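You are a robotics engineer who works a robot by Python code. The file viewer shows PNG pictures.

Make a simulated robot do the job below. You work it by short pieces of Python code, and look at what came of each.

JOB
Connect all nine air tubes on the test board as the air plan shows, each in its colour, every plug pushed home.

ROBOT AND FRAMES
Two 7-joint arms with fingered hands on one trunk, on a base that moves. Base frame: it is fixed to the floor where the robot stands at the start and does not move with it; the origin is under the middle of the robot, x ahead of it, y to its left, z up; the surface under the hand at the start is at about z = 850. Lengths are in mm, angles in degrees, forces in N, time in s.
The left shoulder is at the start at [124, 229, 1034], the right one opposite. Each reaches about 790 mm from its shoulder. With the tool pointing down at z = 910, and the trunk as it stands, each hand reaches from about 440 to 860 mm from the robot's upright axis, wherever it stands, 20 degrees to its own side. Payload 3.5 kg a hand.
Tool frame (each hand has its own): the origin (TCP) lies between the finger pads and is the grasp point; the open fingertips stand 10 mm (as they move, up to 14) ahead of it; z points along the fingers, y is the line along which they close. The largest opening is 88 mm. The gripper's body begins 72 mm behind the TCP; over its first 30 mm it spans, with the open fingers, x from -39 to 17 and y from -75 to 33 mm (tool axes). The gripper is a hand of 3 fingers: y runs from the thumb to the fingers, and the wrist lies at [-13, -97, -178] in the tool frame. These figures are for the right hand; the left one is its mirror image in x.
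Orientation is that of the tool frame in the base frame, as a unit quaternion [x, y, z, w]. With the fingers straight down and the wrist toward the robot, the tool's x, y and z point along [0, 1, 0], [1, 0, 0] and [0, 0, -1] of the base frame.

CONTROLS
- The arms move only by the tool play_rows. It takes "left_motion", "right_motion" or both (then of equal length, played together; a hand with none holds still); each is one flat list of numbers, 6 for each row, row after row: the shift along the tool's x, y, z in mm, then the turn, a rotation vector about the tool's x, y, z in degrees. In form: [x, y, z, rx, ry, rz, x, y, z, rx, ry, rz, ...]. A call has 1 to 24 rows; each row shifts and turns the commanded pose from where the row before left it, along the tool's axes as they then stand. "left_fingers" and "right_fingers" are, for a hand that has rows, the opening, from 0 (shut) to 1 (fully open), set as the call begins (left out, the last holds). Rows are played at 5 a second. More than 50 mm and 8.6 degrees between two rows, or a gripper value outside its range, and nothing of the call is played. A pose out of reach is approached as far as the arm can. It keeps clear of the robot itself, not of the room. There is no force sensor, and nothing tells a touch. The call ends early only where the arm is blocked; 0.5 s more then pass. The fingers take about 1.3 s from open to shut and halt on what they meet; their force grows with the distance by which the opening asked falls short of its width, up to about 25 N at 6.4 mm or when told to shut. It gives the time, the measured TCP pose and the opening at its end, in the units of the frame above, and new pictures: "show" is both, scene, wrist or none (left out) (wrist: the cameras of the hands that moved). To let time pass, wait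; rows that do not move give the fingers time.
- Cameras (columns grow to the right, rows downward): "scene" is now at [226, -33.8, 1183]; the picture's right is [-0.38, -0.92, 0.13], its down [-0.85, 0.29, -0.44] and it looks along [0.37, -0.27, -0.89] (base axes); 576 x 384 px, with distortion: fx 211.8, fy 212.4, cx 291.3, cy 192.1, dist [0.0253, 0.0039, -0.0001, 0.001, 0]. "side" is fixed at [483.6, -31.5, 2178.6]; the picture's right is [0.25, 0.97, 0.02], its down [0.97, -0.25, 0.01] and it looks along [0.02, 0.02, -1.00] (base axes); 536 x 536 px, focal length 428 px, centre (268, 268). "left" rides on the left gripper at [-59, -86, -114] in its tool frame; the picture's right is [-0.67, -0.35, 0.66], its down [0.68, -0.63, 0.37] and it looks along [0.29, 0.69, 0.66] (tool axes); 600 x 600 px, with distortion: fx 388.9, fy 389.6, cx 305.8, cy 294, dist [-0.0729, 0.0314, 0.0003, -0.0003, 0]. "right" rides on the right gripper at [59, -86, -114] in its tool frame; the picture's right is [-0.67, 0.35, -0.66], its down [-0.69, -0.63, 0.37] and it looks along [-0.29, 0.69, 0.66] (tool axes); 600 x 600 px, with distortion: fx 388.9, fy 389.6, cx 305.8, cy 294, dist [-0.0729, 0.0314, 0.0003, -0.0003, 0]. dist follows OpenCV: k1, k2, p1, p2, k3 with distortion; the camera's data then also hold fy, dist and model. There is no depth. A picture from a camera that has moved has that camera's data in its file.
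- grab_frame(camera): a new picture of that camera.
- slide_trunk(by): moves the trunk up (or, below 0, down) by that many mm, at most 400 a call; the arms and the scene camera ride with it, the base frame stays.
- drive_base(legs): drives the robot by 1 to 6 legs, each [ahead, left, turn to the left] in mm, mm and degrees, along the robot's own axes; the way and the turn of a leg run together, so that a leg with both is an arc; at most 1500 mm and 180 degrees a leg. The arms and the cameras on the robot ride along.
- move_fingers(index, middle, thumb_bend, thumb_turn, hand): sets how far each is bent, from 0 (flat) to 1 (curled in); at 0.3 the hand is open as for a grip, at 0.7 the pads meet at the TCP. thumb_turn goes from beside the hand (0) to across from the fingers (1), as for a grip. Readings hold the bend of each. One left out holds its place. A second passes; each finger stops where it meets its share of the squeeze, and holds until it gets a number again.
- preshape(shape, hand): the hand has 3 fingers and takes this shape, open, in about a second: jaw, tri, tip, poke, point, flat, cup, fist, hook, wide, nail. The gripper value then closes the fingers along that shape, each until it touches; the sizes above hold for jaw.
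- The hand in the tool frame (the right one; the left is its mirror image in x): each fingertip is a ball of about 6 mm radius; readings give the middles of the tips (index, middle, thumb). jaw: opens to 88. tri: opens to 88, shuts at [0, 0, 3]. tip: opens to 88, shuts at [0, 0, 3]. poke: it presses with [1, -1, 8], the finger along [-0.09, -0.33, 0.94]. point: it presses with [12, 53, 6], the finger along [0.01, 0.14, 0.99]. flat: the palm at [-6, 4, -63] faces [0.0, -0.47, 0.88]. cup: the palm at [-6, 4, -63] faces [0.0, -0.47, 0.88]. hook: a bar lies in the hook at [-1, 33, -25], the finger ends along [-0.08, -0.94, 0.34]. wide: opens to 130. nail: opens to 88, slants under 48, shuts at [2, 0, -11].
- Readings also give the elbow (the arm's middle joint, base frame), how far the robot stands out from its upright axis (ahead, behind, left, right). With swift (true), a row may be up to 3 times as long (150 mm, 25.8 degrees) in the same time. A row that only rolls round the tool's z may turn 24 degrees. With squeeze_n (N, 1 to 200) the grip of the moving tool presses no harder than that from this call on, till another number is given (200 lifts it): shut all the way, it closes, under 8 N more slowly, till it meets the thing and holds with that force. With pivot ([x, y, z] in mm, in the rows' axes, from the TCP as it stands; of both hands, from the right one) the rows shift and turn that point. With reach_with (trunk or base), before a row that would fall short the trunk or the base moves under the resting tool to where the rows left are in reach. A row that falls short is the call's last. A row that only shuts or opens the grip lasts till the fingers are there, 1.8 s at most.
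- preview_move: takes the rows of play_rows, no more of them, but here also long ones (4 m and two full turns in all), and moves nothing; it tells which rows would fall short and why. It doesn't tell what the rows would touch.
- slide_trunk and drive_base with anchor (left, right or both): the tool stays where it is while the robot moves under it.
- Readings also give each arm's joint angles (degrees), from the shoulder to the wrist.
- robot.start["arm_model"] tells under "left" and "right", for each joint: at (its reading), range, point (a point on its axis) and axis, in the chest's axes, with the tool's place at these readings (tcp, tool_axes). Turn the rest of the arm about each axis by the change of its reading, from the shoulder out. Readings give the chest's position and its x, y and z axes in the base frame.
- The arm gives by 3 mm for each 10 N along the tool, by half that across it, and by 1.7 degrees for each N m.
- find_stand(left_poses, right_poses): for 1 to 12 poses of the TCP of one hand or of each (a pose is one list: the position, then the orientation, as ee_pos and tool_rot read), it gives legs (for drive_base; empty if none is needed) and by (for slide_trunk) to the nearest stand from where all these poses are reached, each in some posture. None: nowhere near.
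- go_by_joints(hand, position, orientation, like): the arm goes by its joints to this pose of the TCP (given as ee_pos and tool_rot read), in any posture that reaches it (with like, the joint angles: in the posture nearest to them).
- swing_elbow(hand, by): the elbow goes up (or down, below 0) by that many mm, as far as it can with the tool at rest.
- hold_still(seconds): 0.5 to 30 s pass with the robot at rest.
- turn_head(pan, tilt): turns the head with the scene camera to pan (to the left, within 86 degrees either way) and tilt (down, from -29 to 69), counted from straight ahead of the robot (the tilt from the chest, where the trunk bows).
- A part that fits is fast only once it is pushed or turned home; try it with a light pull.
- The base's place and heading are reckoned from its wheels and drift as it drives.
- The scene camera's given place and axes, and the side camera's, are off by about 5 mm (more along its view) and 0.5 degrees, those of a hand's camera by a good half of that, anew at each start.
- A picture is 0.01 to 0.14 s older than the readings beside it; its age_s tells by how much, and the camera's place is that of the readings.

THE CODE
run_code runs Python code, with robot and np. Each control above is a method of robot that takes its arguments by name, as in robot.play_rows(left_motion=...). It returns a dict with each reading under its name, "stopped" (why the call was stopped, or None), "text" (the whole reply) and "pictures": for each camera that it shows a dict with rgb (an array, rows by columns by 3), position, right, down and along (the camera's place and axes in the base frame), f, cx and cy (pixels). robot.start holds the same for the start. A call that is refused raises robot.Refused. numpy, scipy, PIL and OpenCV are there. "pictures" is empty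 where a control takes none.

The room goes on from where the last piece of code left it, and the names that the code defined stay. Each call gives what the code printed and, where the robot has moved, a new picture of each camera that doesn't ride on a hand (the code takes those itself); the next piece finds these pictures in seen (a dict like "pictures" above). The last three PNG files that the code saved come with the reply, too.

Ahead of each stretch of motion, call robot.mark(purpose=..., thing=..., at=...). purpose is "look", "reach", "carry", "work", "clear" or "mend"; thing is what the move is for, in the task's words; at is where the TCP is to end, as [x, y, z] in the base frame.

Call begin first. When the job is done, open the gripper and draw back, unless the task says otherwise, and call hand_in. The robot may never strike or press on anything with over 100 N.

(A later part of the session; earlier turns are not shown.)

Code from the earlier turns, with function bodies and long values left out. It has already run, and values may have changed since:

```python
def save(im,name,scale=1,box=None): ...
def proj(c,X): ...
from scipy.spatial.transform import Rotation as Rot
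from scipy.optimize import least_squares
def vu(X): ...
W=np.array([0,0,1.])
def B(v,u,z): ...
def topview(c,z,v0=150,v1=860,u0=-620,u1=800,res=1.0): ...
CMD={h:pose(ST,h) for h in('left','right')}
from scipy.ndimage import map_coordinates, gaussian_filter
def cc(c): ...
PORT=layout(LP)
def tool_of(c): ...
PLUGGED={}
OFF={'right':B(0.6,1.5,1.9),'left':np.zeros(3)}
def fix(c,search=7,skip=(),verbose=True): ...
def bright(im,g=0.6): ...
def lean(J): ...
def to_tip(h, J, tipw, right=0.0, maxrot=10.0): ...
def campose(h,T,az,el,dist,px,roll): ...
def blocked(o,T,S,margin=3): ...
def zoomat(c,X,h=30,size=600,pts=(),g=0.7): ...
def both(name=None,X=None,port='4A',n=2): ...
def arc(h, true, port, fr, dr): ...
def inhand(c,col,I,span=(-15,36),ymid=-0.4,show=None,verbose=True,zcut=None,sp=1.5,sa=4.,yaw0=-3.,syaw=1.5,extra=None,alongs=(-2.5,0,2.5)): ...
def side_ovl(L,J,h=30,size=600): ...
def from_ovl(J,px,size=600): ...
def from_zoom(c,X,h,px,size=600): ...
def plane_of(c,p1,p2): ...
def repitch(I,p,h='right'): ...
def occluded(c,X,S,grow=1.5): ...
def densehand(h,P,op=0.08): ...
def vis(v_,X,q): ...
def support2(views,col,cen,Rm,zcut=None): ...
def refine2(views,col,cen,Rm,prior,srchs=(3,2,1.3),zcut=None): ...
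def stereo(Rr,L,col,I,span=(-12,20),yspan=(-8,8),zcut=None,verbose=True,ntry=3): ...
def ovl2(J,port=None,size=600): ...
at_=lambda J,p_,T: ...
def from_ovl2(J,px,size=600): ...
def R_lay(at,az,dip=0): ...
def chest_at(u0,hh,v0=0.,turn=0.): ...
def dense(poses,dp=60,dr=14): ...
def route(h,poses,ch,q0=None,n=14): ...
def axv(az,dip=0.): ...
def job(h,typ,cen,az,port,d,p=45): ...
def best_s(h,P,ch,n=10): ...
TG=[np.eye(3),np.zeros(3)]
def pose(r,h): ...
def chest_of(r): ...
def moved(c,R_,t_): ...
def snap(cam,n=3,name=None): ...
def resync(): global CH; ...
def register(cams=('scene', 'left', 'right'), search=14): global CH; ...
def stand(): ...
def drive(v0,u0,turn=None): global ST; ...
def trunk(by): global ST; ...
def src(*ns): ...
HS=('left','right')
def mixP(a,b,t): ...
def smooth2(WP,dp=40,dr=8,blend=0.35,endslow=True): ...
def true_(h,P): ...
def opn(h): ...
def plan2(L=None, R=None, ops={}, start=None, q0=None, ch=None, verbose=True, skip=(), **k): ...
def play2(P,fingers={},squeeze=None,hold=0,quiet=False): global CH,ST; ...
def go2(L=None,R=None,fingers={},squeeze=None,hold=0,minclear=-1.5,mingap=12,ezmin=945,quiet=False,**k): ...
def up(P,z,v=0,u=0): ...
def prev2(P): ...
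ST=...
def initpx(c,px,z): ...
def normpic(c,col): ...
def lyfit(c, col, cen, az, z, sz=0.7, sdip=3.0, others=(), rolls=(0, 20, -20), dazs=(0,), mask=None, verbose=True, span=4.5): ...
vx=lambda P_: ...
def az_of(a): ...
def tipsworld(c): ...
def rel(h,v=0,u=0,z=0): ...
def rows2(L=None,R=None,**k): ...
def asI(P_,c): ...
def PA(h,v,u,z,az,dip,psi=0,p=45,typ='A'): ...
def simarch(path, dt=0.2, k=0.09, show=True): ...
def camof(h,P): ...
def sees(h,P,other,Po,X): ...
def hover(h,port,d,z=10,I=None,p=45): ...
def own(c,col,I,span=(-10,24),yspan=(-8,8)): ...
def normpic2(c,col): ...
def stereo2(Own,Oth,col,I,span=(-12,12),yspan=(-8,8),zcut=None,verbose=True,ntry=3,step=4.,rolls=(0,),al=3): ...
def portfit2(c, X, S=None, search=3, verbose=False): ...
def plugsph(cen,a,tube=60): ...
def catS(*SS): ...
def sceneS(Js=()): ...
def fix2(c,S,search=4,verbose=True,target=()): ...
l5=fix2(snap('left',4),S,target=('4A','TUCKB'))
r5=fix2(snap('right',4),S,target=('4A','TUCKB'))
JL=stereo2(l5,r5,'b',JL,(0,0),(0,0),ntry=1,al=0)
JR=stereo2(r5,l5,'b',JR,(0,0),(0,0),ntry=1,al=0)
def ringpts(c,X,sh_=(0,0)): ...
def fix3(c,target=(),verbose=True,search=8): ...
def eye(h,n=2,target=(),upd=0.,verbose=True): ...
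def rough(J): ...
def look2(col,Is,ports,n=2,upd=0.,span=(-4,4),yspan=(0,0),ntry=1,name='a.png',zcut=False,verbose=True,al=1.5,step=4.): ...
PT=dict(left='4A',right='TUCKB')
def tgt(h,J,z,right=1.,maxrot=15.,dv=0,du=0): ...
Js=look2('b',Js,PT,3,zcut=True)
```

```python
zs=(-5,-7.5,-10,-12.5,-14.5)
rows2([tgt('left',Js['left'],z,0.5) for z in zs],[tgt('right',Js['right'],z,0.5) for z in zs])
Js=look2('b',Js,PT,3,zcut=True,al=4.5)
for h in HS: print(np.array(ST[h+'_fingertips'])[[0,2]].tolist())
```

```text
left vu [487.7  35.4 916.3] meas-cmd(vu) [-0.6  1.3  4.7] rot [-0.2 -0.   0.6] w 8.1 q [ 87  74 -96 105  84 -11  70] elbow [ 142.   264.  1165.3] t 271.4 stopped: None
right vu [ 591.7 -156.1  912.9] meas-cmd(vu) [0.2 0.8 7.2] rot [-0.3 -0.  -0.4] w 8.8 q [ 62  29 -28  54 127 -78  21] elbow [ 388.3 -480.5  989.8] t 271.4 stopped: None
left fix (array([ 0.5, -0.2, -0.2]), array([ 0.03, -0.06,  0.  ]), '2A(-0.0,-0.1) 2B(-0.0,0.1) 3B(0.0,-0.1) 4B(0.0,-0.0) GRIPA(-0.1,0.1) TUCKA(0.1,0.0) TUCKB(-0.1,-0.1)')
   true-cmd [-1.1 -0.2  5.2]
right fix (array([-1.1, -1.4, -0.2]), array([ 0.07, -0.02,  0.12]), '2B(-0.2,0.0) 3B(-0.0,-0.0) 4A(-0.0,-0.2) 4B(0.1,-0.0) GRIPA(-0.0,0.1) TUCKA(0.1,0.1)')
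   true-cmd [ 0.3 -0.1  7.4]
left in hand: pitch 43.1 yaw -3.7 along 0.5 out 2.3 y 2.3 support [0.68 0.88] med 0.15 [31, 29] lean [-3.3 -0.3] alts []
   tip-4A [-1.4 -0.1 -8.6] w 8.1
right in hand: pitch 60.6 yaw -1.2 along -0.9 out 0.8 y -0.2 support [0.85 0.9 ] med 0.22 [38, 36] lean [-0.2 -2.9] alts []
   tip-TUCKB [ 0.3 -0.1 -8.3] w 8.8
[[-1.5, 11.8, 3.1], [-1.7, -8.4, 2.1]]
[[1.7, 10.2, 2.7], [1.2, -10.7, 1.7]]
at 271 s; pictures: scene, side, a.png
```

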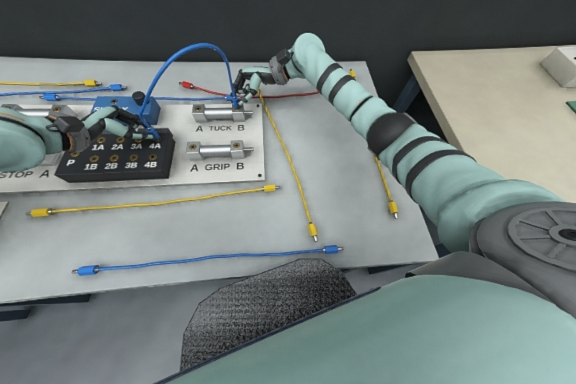

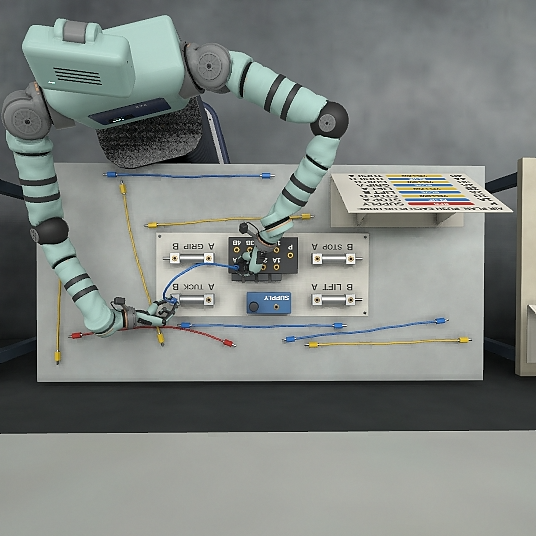

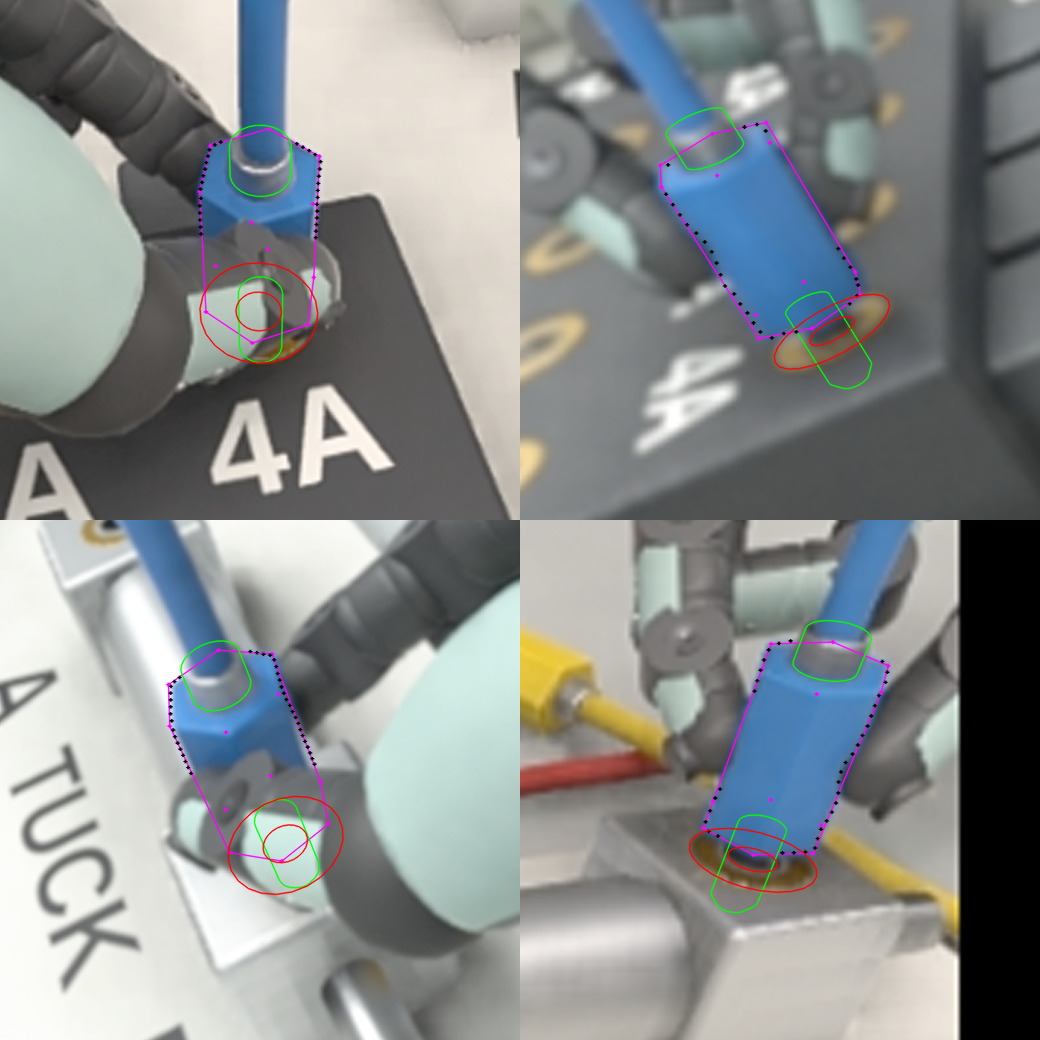

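```python
rows2([rel('left',0,0,z) for z in(-2.5,-5)],[rel('right',-0.2,-0.6,z) for z in(-2.5,-5)])
Js=look2('b',Js,PT,3,zcut=True,al=4.5)
for h in HS: print(np.array(ST[h+'_fingertips'])[[0,2]].tolist())
print(ST['text'].split('\n')[0])
```

```text
left vu [487.7  34.8 912.1] meas-cmd(vu) [-0.6  0.7  5.5] rot [-0.2 -0.2  0.5] w 8.1 q [ 86  73 -95 104  83 -10  70] elbow [ 143.6  262.8 1159.7] t 272.0 stopped: None
right vu [ 592.5 -155.9  907.8] meas-cmd(vu) [1.2 1.6 7.1] rot [-0.4  0.1 -0.4] w 8.8 q [ 62  28 -28  53 128 -78  20] elbow [ 387.  -480.8  989.7] t 272.0 stopped: None
left fix (array([ 0.1, -1.6,  0.6]), array([ 0.  , -0.06, -0.05]), '2A(-0.0,-0.1) 2B(-0.0,0.1) 3B(0.0,-0.1) 4B(0.0,-0.0) GRIPA(-0.1,0.0) TUCKA(0.1,-0.0)')
   true-cmd [-1.1 -0.2  5.7]
right fix (array([-1. , -0.4, -0.9]), array([-0.06, -0.07,  0.12]), '3B(-0.0,-0.0) 4B(-0.0,0.0) GRIPA(0.0,0.0) TUCKA(-0.2,-0.1)')
   true-cmd [ 0.9 -0.2  7.6]
left in hand: pitch 42.0 yaw -2.0 along 0.5 out 2.5 y 2.5 support [0.7  0.87] med 0.15 [32, 23] lean [-1.4 -1.1] alts []
   tip-4A [ -0.2  -0.7 -13.1] w 8.1
right in hand: pitch 59.6 yaw -1.7 along -1.1 out 1.2 y -0.1 support [0.88 0.87] med 0.24 [38, 41] lean [-1.4 -2.5] alts []
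   tip-TUCKB [ -0.2  -0.3 -12.9] w 8.8
[[-1.5, 11.8, 3.1], [-2.5, -7.7, 2.5]]
[[1.7, 10.2, 2.7], [1.2, -10.7, 1.7]]
time_s: 272.0
at 272 s; pictures: scene, side, a.png
```

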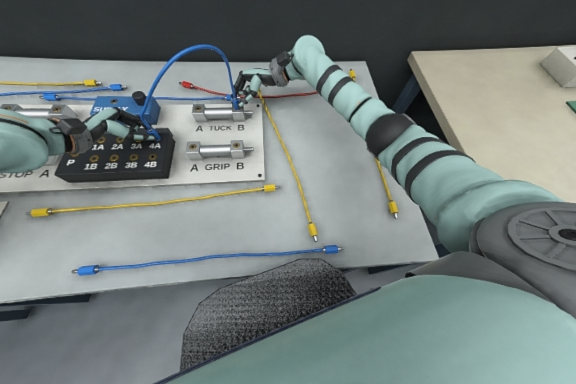

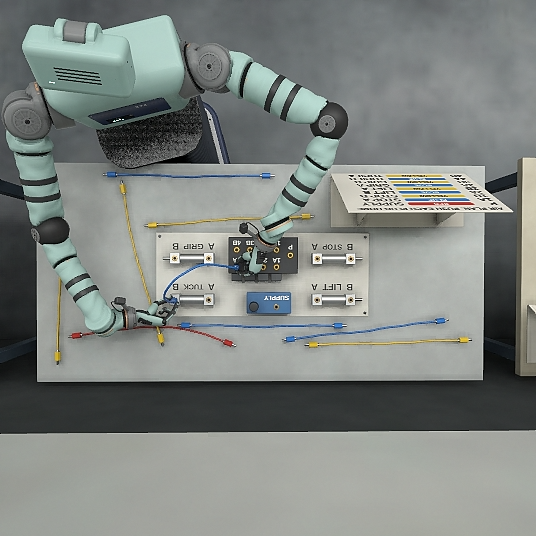

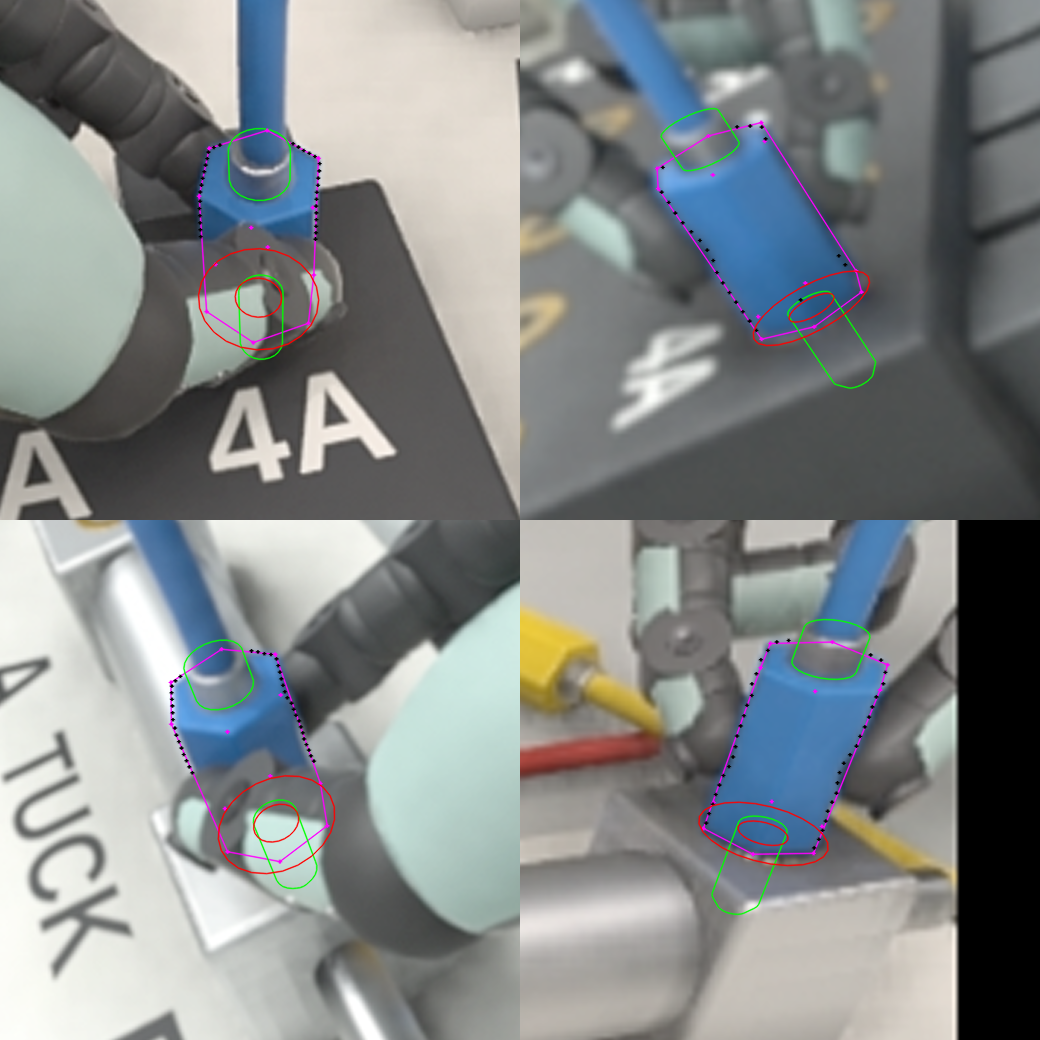

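```python
rows2([rel('left',0,0,z) for z in(-3,)],[rel('right',0,-0.3,z) for z in(-3,)])
Js=look2('b',Js,PT,3,zcut=True,al=1.5)
for h in HS: print(np.array(ST[h+'_fingertips'])[[0,2]].tolist())
```

```text
left vu [487.2  34.5 912.8] meas-cmd(vu) [-1.1  0.4  9.2] rot [-0.5 -0.3  0.5] w 8.4 q [ 86  73 -95 104  82 -10  70] elbow [ 143.8  262.3 1163.3] t 272.8 stopped: None
right vu [ 590.9 -155.9  906.3] meas-cmd(vu) [-0.3  1.9  8.6] rot [-0.4  0.2 -0.5] w 9.3 q [ 62  28 -28  52 128 -78  19] elbow [ 389.6 -480.9  990.2] t 272.8 stopped: None
left fix (array([ 0.3, -0.7,  1.1]), array([-0.  ,  0.01, -0.1 ]), '2A(0.0,-0.0) 2B(-0.0,0.1) 3B(0.0,-0.1) 4B(-0.0,-0.0) GRIPA(-0.0,-0.0) TUCKA(0.1,0.0)')
   true-cmd [-1.5 -0.2  8. ]
right fix (array([ 0.4, -0.7,  0.1]), array([ 0.02, -0.04,  0.06]), '3B(-0.0,-0.0) 4B(-0.0,0.0) GRIPA(0.0,0.0) TUCKA(0.1,-0.2)')
   true-cmd [0.2 0.  9.6]
left in hand: pitch 42.2 yaw -0.8 along -0.0 out 2.4 y 2.5 support [0.7  0.85] med 0.13 [31, 24] lean [-0.1 -0.7] alts []
   tip-4A [ -0.1  -0.4 -13.1] w 8.4
right in hand: pitch 59.1 yaw 0.3 along -1.5 out 1.2 y 0.2 support [0.9  0.87] med 0.26 [38, 27] lean [-0.2 -0.5] alts []
   tip-TUCKB [ -0.    0.8 -13.4] w 9.3
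[[-1.5, 11.8, 3.1], [-2.5, -7.7, 2.5]]
[[1.7, 10.2, 2.7], [1.2, -10.7, 1.7]]
at 273 s; pictures: scene, side, a.png
```

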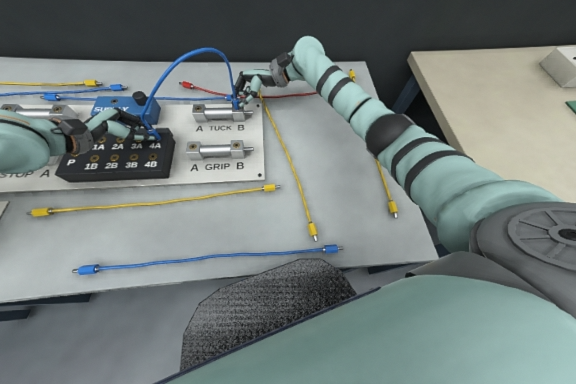

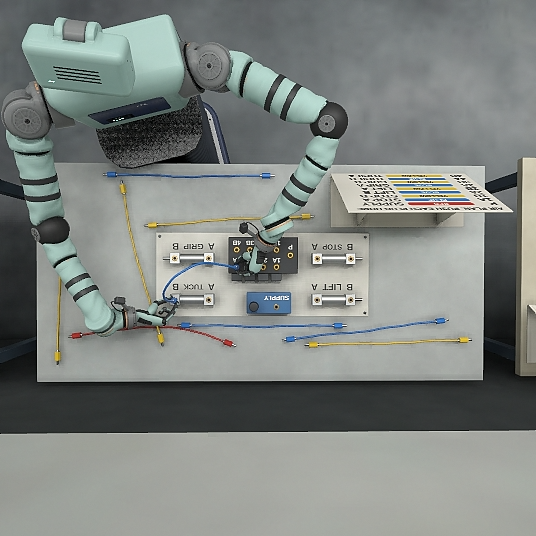

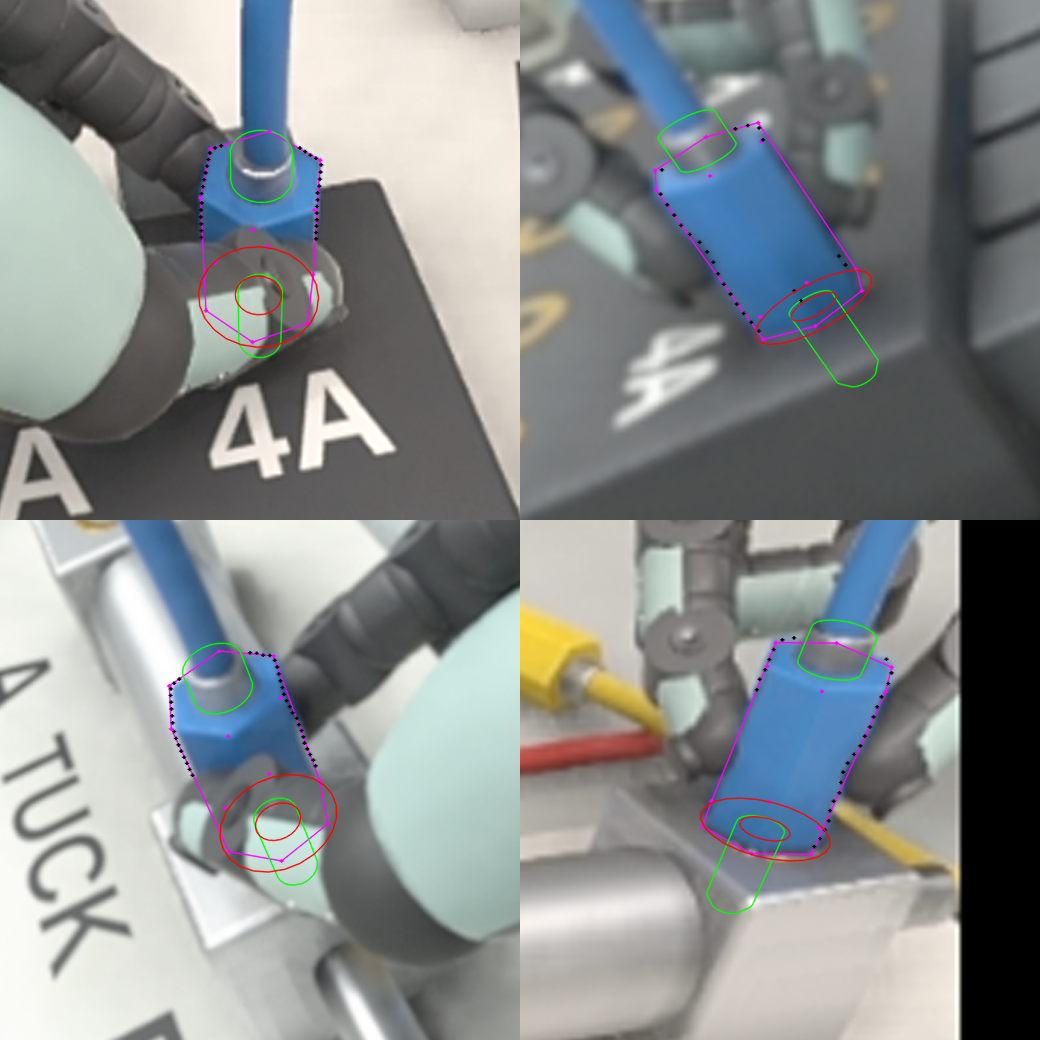

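```python
robot.mark(purpose='work',thing='light pull on the blue plugs',at=[float(x) for x in TG[0].T@(PORT['TUCKB']+W*18-TG[1])])
rows2([rel('left',-0.3,0,z) for z in(6.5,12.5)],[rel('right',0,0.3,z) for z in(6.5,12.5)])
Js=look2('b',Js,PT,2,zcut=True,al=3)
```

```text
left vu [489.5  34.3 915.6] meas-cmd(vu) [ 1.6  0.2 -0.5] rot [0.3 0.1 0.2] w 7.8 q [ 87  74 -95 105  83 -12  71] elbow [ 141.1  263.1 1168.5] t 273.7 stopped: None
right vu [ 591.4 -156.1  910.1] meas-cmd(vu) [ 0.1  1.4 -0.1] rot [-0.1 -0.2  0.2] w 9.2 q [ 62  30 -28  56 127 -78  22] elbow [ 388.4 -486.7  989.4] t 273.7 stopped: None
left fix (array([-1.2, -1.2,  0.8]), array([-0.02,  0.02, -0.03]), '2A(-0.0,-0.0) 2B(-0.1,0.1) 3B(0.0,-0.0) 4B(-0.0,0.0) GRIPA(-0.0,-0.0) TUCKA(0.3,0.0)')
   true-cmd [-0.4 -0.7 -0.7]
right fix (array([-1.8, -1.1, -0.4]), array([-0.03, -0.01,  0.07]), '2B(-0.3,0.1) 3B(0.1,-0.1) 4B(0.0,0.0) GRIPA(-0.0,0.0)')
   true-cmd [-0.2  0.6  0.4]
left in hand: pitch 41.9 yaw -0.3 along 3.4 out 1.3 y 1.5 support [0.81 0.81] med 0.15 [33, 23] lean [-0.3 -0.7] alts []
   tip-4A [ -0.6  -0.  -12.8] w 7.8
right in hand: pitch 58.9 yaw 2.0 along 1.8 out -0.2 y -0.6 support [0.89 0.88] med 0.20 [31, 26] lean [0.5 0.1] alts []
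   tip-TUCKB [  0.3   0.3 -13.4] w 9.2
at 274 s; pictures: scene, side, a.png
```

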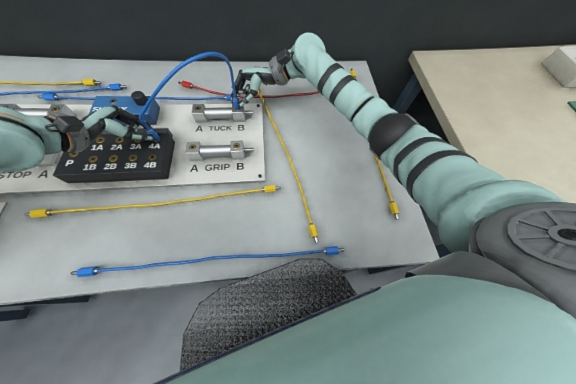

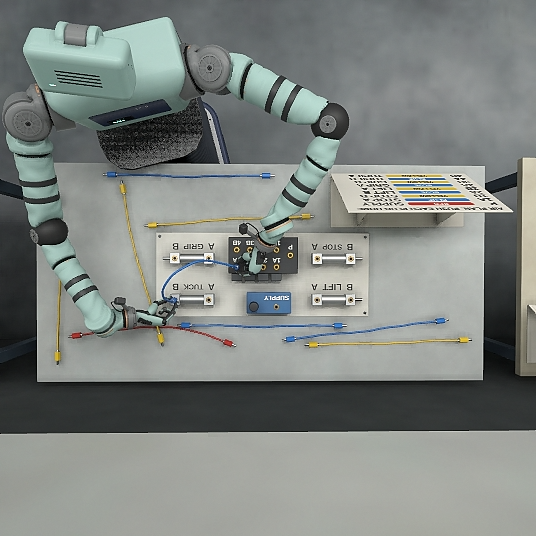

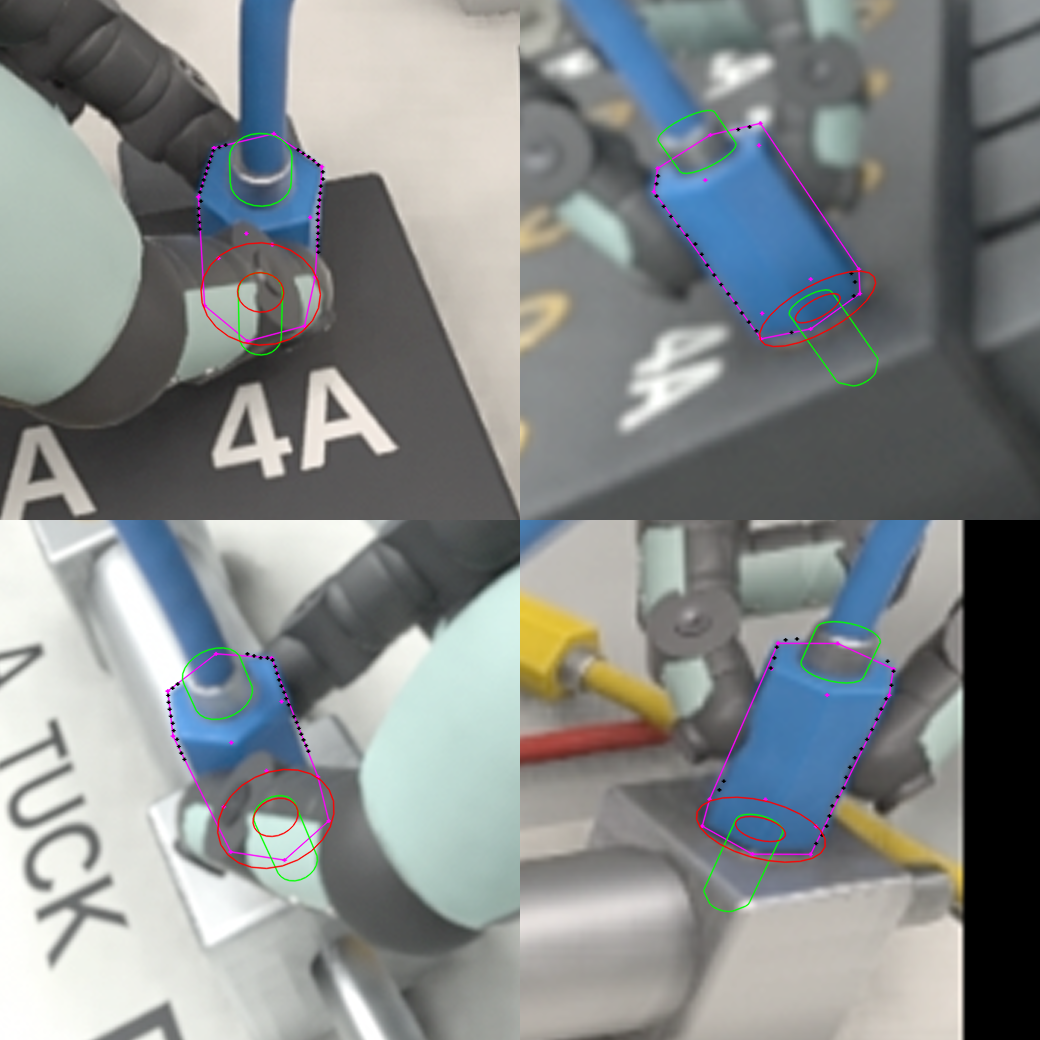

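```python
rows2([rel('left',0,0,3.5)],[rel('right',0,0,3.5)])
Js=look2('b',Js,PT,2,zcut=True,al=3)
```

```text
left vu [489.   34.  917.2] meas-cmd(vu) [ 1.  -0.1 -2.4] rot [0.3 0.  0.3] w 7.5 q [ 87  74 -96 105  85 -12  70] elbow [ 140.9  262.2 1166.7] t 274.5 stopped: None
right vu [ 591.2 -156.8  911.6] meas-cmd(vu) [-0.1  0.6 -2.1] rot [ 0.  -0.2  0.2] w 9.2 q [ 61  30 -28  56 127 -78  23] elbow [ 384.5 -485.4  990.7] t 274.5 stopped: None
left fix (array([-0.4, -1.7,  0. ]), array([-0.05,  0.01, -0.05]), '2A(-0.0,0.1) 2B(-0.0,0.2) 3B(0.0,-0.0) 4B(-0.0,0.0) GRIPA(-0.1,-0.1) TUCKA(0.2,0.0)')
   true-cmd [ 0.3 -0.5 -2.6]
right fix (array([-1.4, -0.7,  0.5]), array([0.1 , 0.02, 0.13]), '2B(-0.4,0.1) 3B(0.0,-0.0) 4B(0.0,0.0) GRIPA(0.0,0.0) GRIPB(-0.0,0.0)')
   true-cmd [-0.  -0.2 -1.1]
left in hand: pitch 41.3 yaw -1.0 along 4.0 out 1.2 y 1.4 support [0.83 0.87] med 0.11 [30, 27] lean [-1.1 -1.4] alts []
   tip-4A [ -0.3  -0.1 -11.8] w 7.5
right in hand: pitch 58.6 yaw 3.3 along 2.8 out -0.5 y -0.4 support [0.88 0.89] med 0.22 [32, 25] lean [1.2 1. ] alts []
   tip-TUCKB [  1.2  -0.1 -12.5] w 9.2
at 275 s; pictures: scene, side, a.png
```

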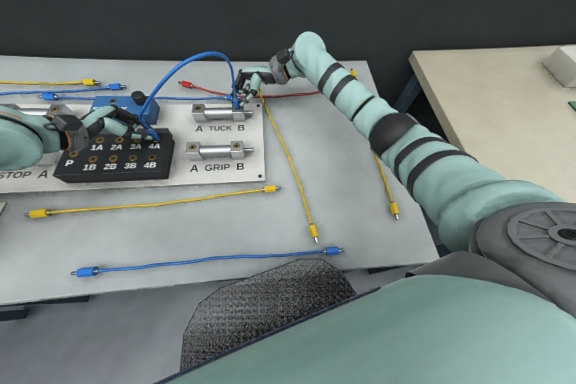

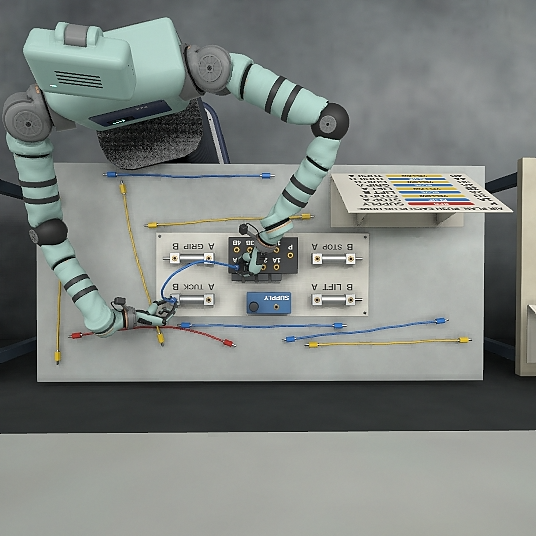

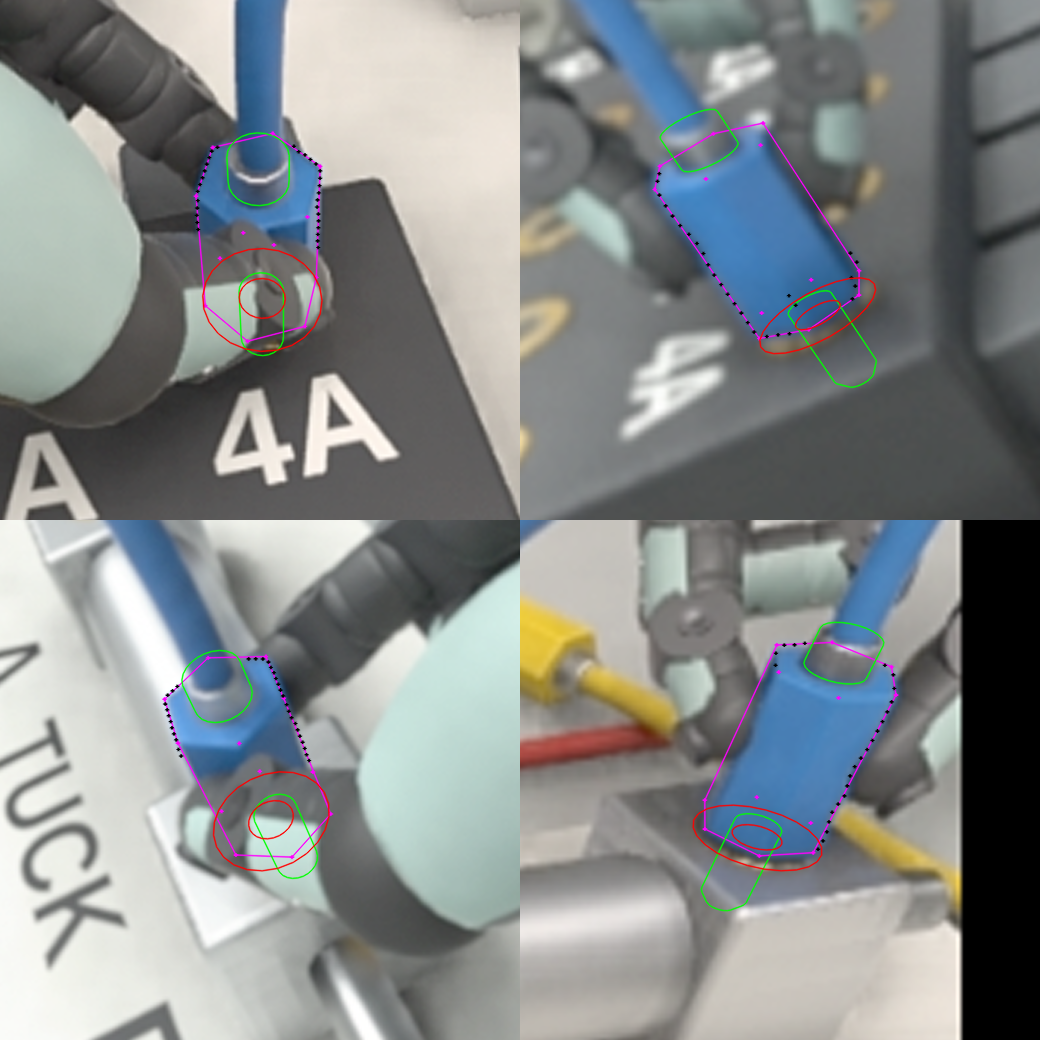

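```python
rows2([rel('left',0,0,-5.5)],[rel('right',0,0,-5.5)])
Js=look2('b',Js,PT,2,zcut=True,al=3)
```

```text
left vu [487.4  34.  915. ] meas-cmd(vu) [-0.5 -0.1  0.9] rot [0.1 0.1 0.2] w 7.5 q [ 87  74 -95 105  84 -11  70] elbow [ 141.   264.2 1167.7] t 275.3 stopped: None
right vu [ 591.4 -156.6  909.9] meas-cmd(vu) [0.1 0.9 1.7] rot [-0.1 -0.  -0.1] w 9.2 q [ 61  29 -28  55 127 -78  22] elbow [ 389.9 -485.3  989.9] t 275.3 stopped: None
left fix (array([ 0.5, -0.8,  0.6]), array([-0.03, -0.  , -0.03]), '2A(-0.1,0.0) 2B(-0.1,0.2) 3B(0.0,-0.0) 4B(-0.0,-0.0) GRIPA(-0.1,-0.1) TUCKA(0.2,0.0)')
   true-cmd [-0.5 -0.8  1.7]
right fix (array([-0.6, -0.7, -0.4]), array([ 0.02, -0.02,  0.11]), '2B(-0.3,0.1) 3B(0.0,-0.1) 4B(0.0,0.0) GRIPA(0.0,0.0)')
   true-cmd [-1.3  0.4  2.5]
left in hand: pitch 42.9 yaw -0.6 along 2.5 out 1.5 y 1.6 support [0.78 0.82] med 0.14 [32, 29] lean [-0.7  0.1] alts []
   tip-4A [ -0.7   0.2 -11.5] w 7.5
right in hand: pitch 60.8 yaw 3.3 along 1.6 out -0.7 y -0.5 support [0.89 0.9 ] med 0.14 [28, 23] lean [ 2.8 -0.1] alts []
   tip-TUCKB [  0.7  -0.2 -13. ] w 9.2
at 275 s; pictures: scene, side, a.png
```

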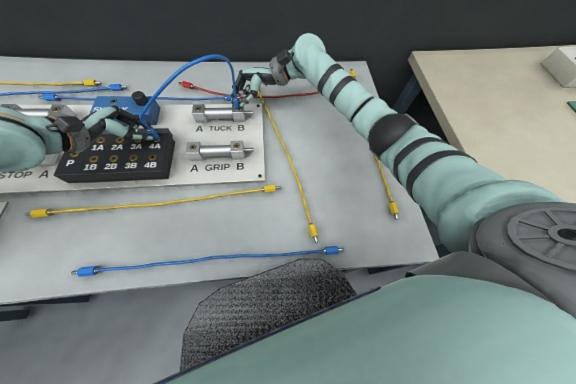

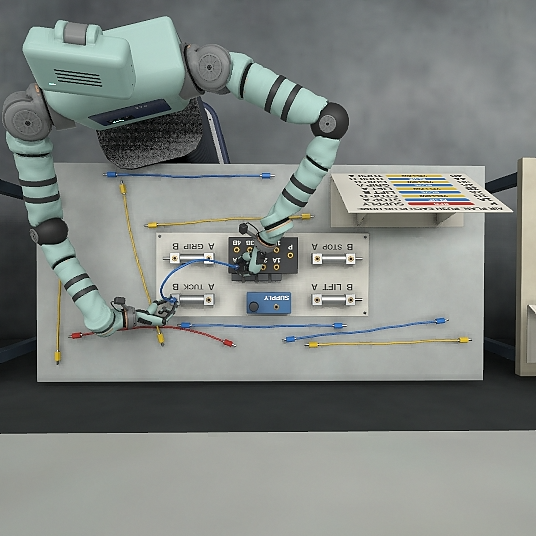

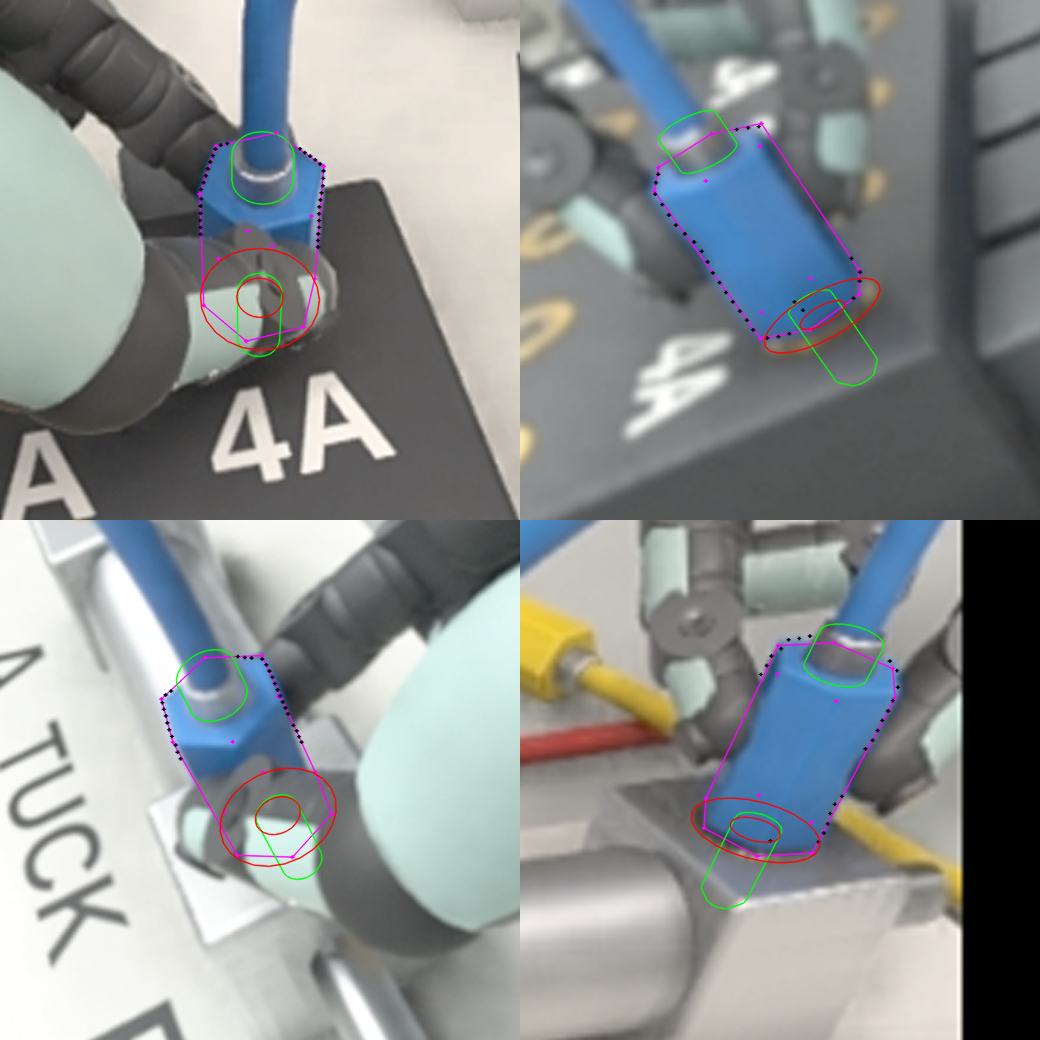

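```python
robot.mark(purpose='work',thing='press the blue plugs home again',at=[float(x) for x in TG[0].T@(PORT['TUCKB']+W*15-TG[1])])
rows2([rel('left',0,0,z) for z in(-5,-10.5)],[rel('right',0,0,z) for z in(-5,-10.5)])
Js=look2('b',Js,PT,2,zcut=True,al=3)
```

```text
left vu [487.7  33.7 911.9] meas-cmd(vu) [-0.2 -0.4  8.3] rot [-0.3 -0.2  0.6] w 8.8 q [ 86  73 -95 104  83 -10  70] elbow [ 143.6  262.3 1160.2] t 276.2 stopped: None
right vu [ 592.1 -157.4  907.2] meas-cmd(vu) [0.9 0.1 9.5] rot [-0.4  0.2 -0.5] w 10.3 q [ 62  28 -27  52 127 -78  20] elbow [ 386.9 -480.2  989.5] t 276.2 stopped: None
left fix (array([ 0.7, -2.2,  0.2]), array([ 0.03, -0.01, -0.06]), '2A(0.0,-0.1) 2B(-0.0,0.1) 3B(0.0,-0.1) 4B(0.0,-0.0) GRIPA(-0.1,-0.0) TUCKA(0.1,0.0)')
   true-cmd [-1.  -0.9  7.8]
right fix (array([-0.8, -0.8, -0.6]), array([-0.03, -0.02,  0.08]), '3B(-0.0,-0.0) 4B(0.0,0.0) GRIPA(-0.0,0.0)')
   true-cmd [-0.  -0.6  9.4]
left in hand: pitch 43.1 yaw -0.5 along -0.1 out 1.8 y 2.2 support [0.74 0.88] med 0.13 [35, 21] lean [0.  0.2] alts []
   tip-4A [ -0.2  -0.  -13.3] w 8.8
right in hand: pitch 59.9 yaw 1.8 along -1.8 out 0.7 y 0.1 support [0.88 0.87] med 0.24 [37, 26] lean [ 1.3 -0. ] alts []
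   tip-TUCKB [  0.7   0.3 -13.3] w 10.3
at 276 s; pictures: scene, side, a.png
```

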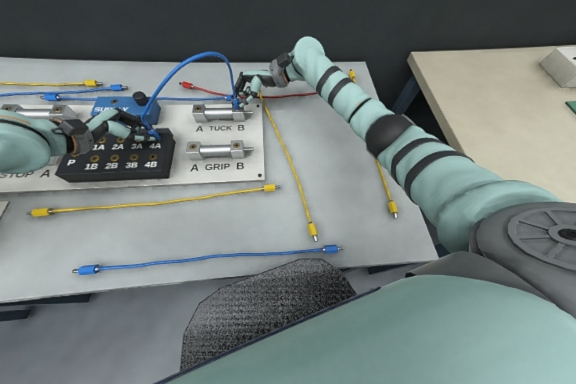

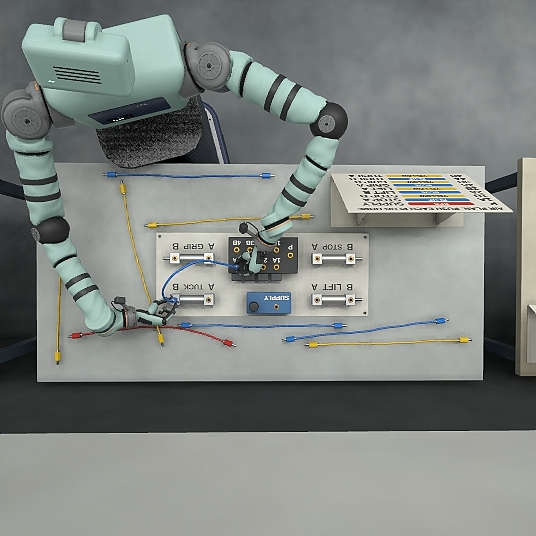

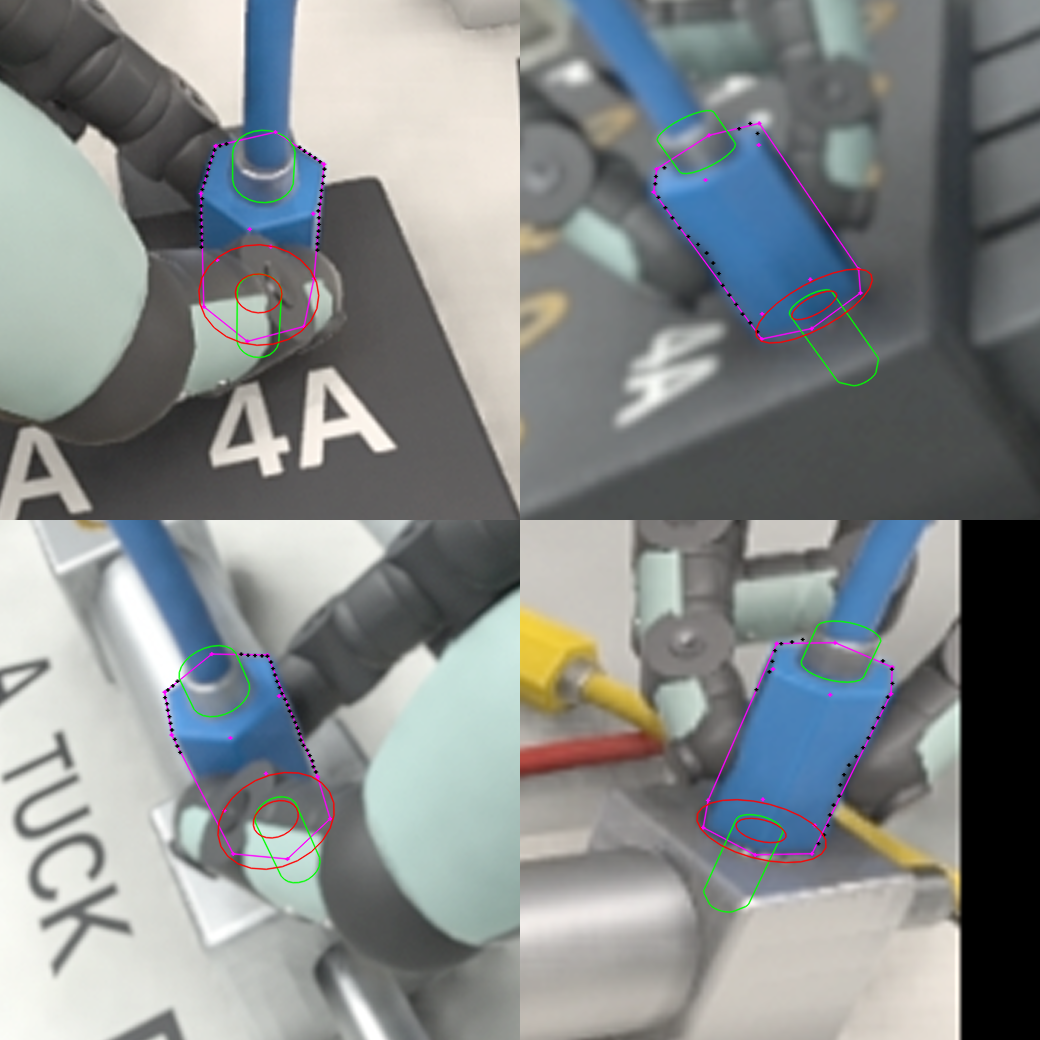

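```python
def backoff(h,s=35,z=25):
    P=true_(h,CMD[h]);f=P[1][:,2].copy();f[2]=0;f/=np.linalg.norm(f);return (P[0]-f*s+W*z,P[1])
def base_xyz(X): return [float(x) for x in TG[0].T@(X-TG[1])]
robot.mark(purpose='clear',thing='blue tube 4A - TUCK B',at=base_xyz(backoff('right',40,40)[0]))
rows2([rel('left',0,0,7)],[rel('right',0,0,7)],quiet=True)
rows2([rel('left')],[rel('right')],fingers=dict(left=.3,right=.3))
OFF['left']=B(-0.2,-0.3,0.8);OFF['right']=B(0.4,0,2.2)
go2([backoff('left',18,8),backoff('left',40,40)],[backoff('right',18,8),backoff('right',40,40)],dp=25)
PLUGGED['4A']='b';PLUGGED['TUCKB']='b'
l6=eye('left',2,upd=0.7);r6=eye('right',2,upd=0.7);sd=snap('side',4);sc=snap('scene',4)
save(np.hstack([bright(l6['rgb']),bright(r6['rgb'])]),'a.png');save(sc,'b.png',4,(60,10,360,210));save(topview(cc(sd),900,300,820,-420,300,0.7),'c.png')
```

```text
left vu [488.1  35.7 912.1] meas-cmd(vu) [0.2 1.6 1.5] rot [0.2 0.2 0.2] w 24.7 q [ 86  74 -95 105  83 -11  71] elbow [ 139.3  261.1 1164.8] t 278.5 stopped: None
right vu [ 592.  -156.4  906.1] meas-cmd(vu) [0.7 1.1 1.4] rot [-0.3 -0.1 -0.1] w 25.6 q [ 61  29 -28  55 127 -78  21] elbow [ 384.3 -482.7  987.4] t 278.5 stopped: None
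left vu [480.8  72.7 950.9] meas-cmd(vu) [-0.3 -0.8  0.3] rot [0.1 0.2 0.4] w 24.8 q [ 83  80 -86 104 114 -19  43] elbow [ 107.2  277.  1172.8] t 279.8 stopped: None
right vu [ 621.5 -181.9  946. ] meas-cmd(vu) [1.1 2.9 1.3] rot [-0.3 -0.1  0.1] w 25.6 q [ 67  31 -26  47 132 -86  22] elbow [ 401.6 -479.6 1022. ] t 279.8 stopped: None
left fix (array([-0.3, -0.4,  0.1]), array([ 0.08, -0.05, -0.04]), '1A(-0.0,-0.0) 1B(-0.0,0.1) 2B(0.1,-0.0) 3B(0.0,-0.0) 4B(-0.0,-0.0) GRIPA(-0.1,0.0) TUCKA(0.1,0.0)')
   true-cmd [-1.  -0.9 -0.4]
right fix (array([-1.2, -1.3, -0.4]), array([-0.  , -0.  ,  0.19]), '3A(0.3,-0.2) 3B(-0.0,-0.0) 4B(-0.0,0.0) GRIPA(-0.1,0.1) GRIPB(0.1,-0.0) TUCKA(0.0,-0.0)')
   true-cmd [0.8 0.6 2.5]
at 280 s; pictures: scene, side, a.png, b.png, c.png
```

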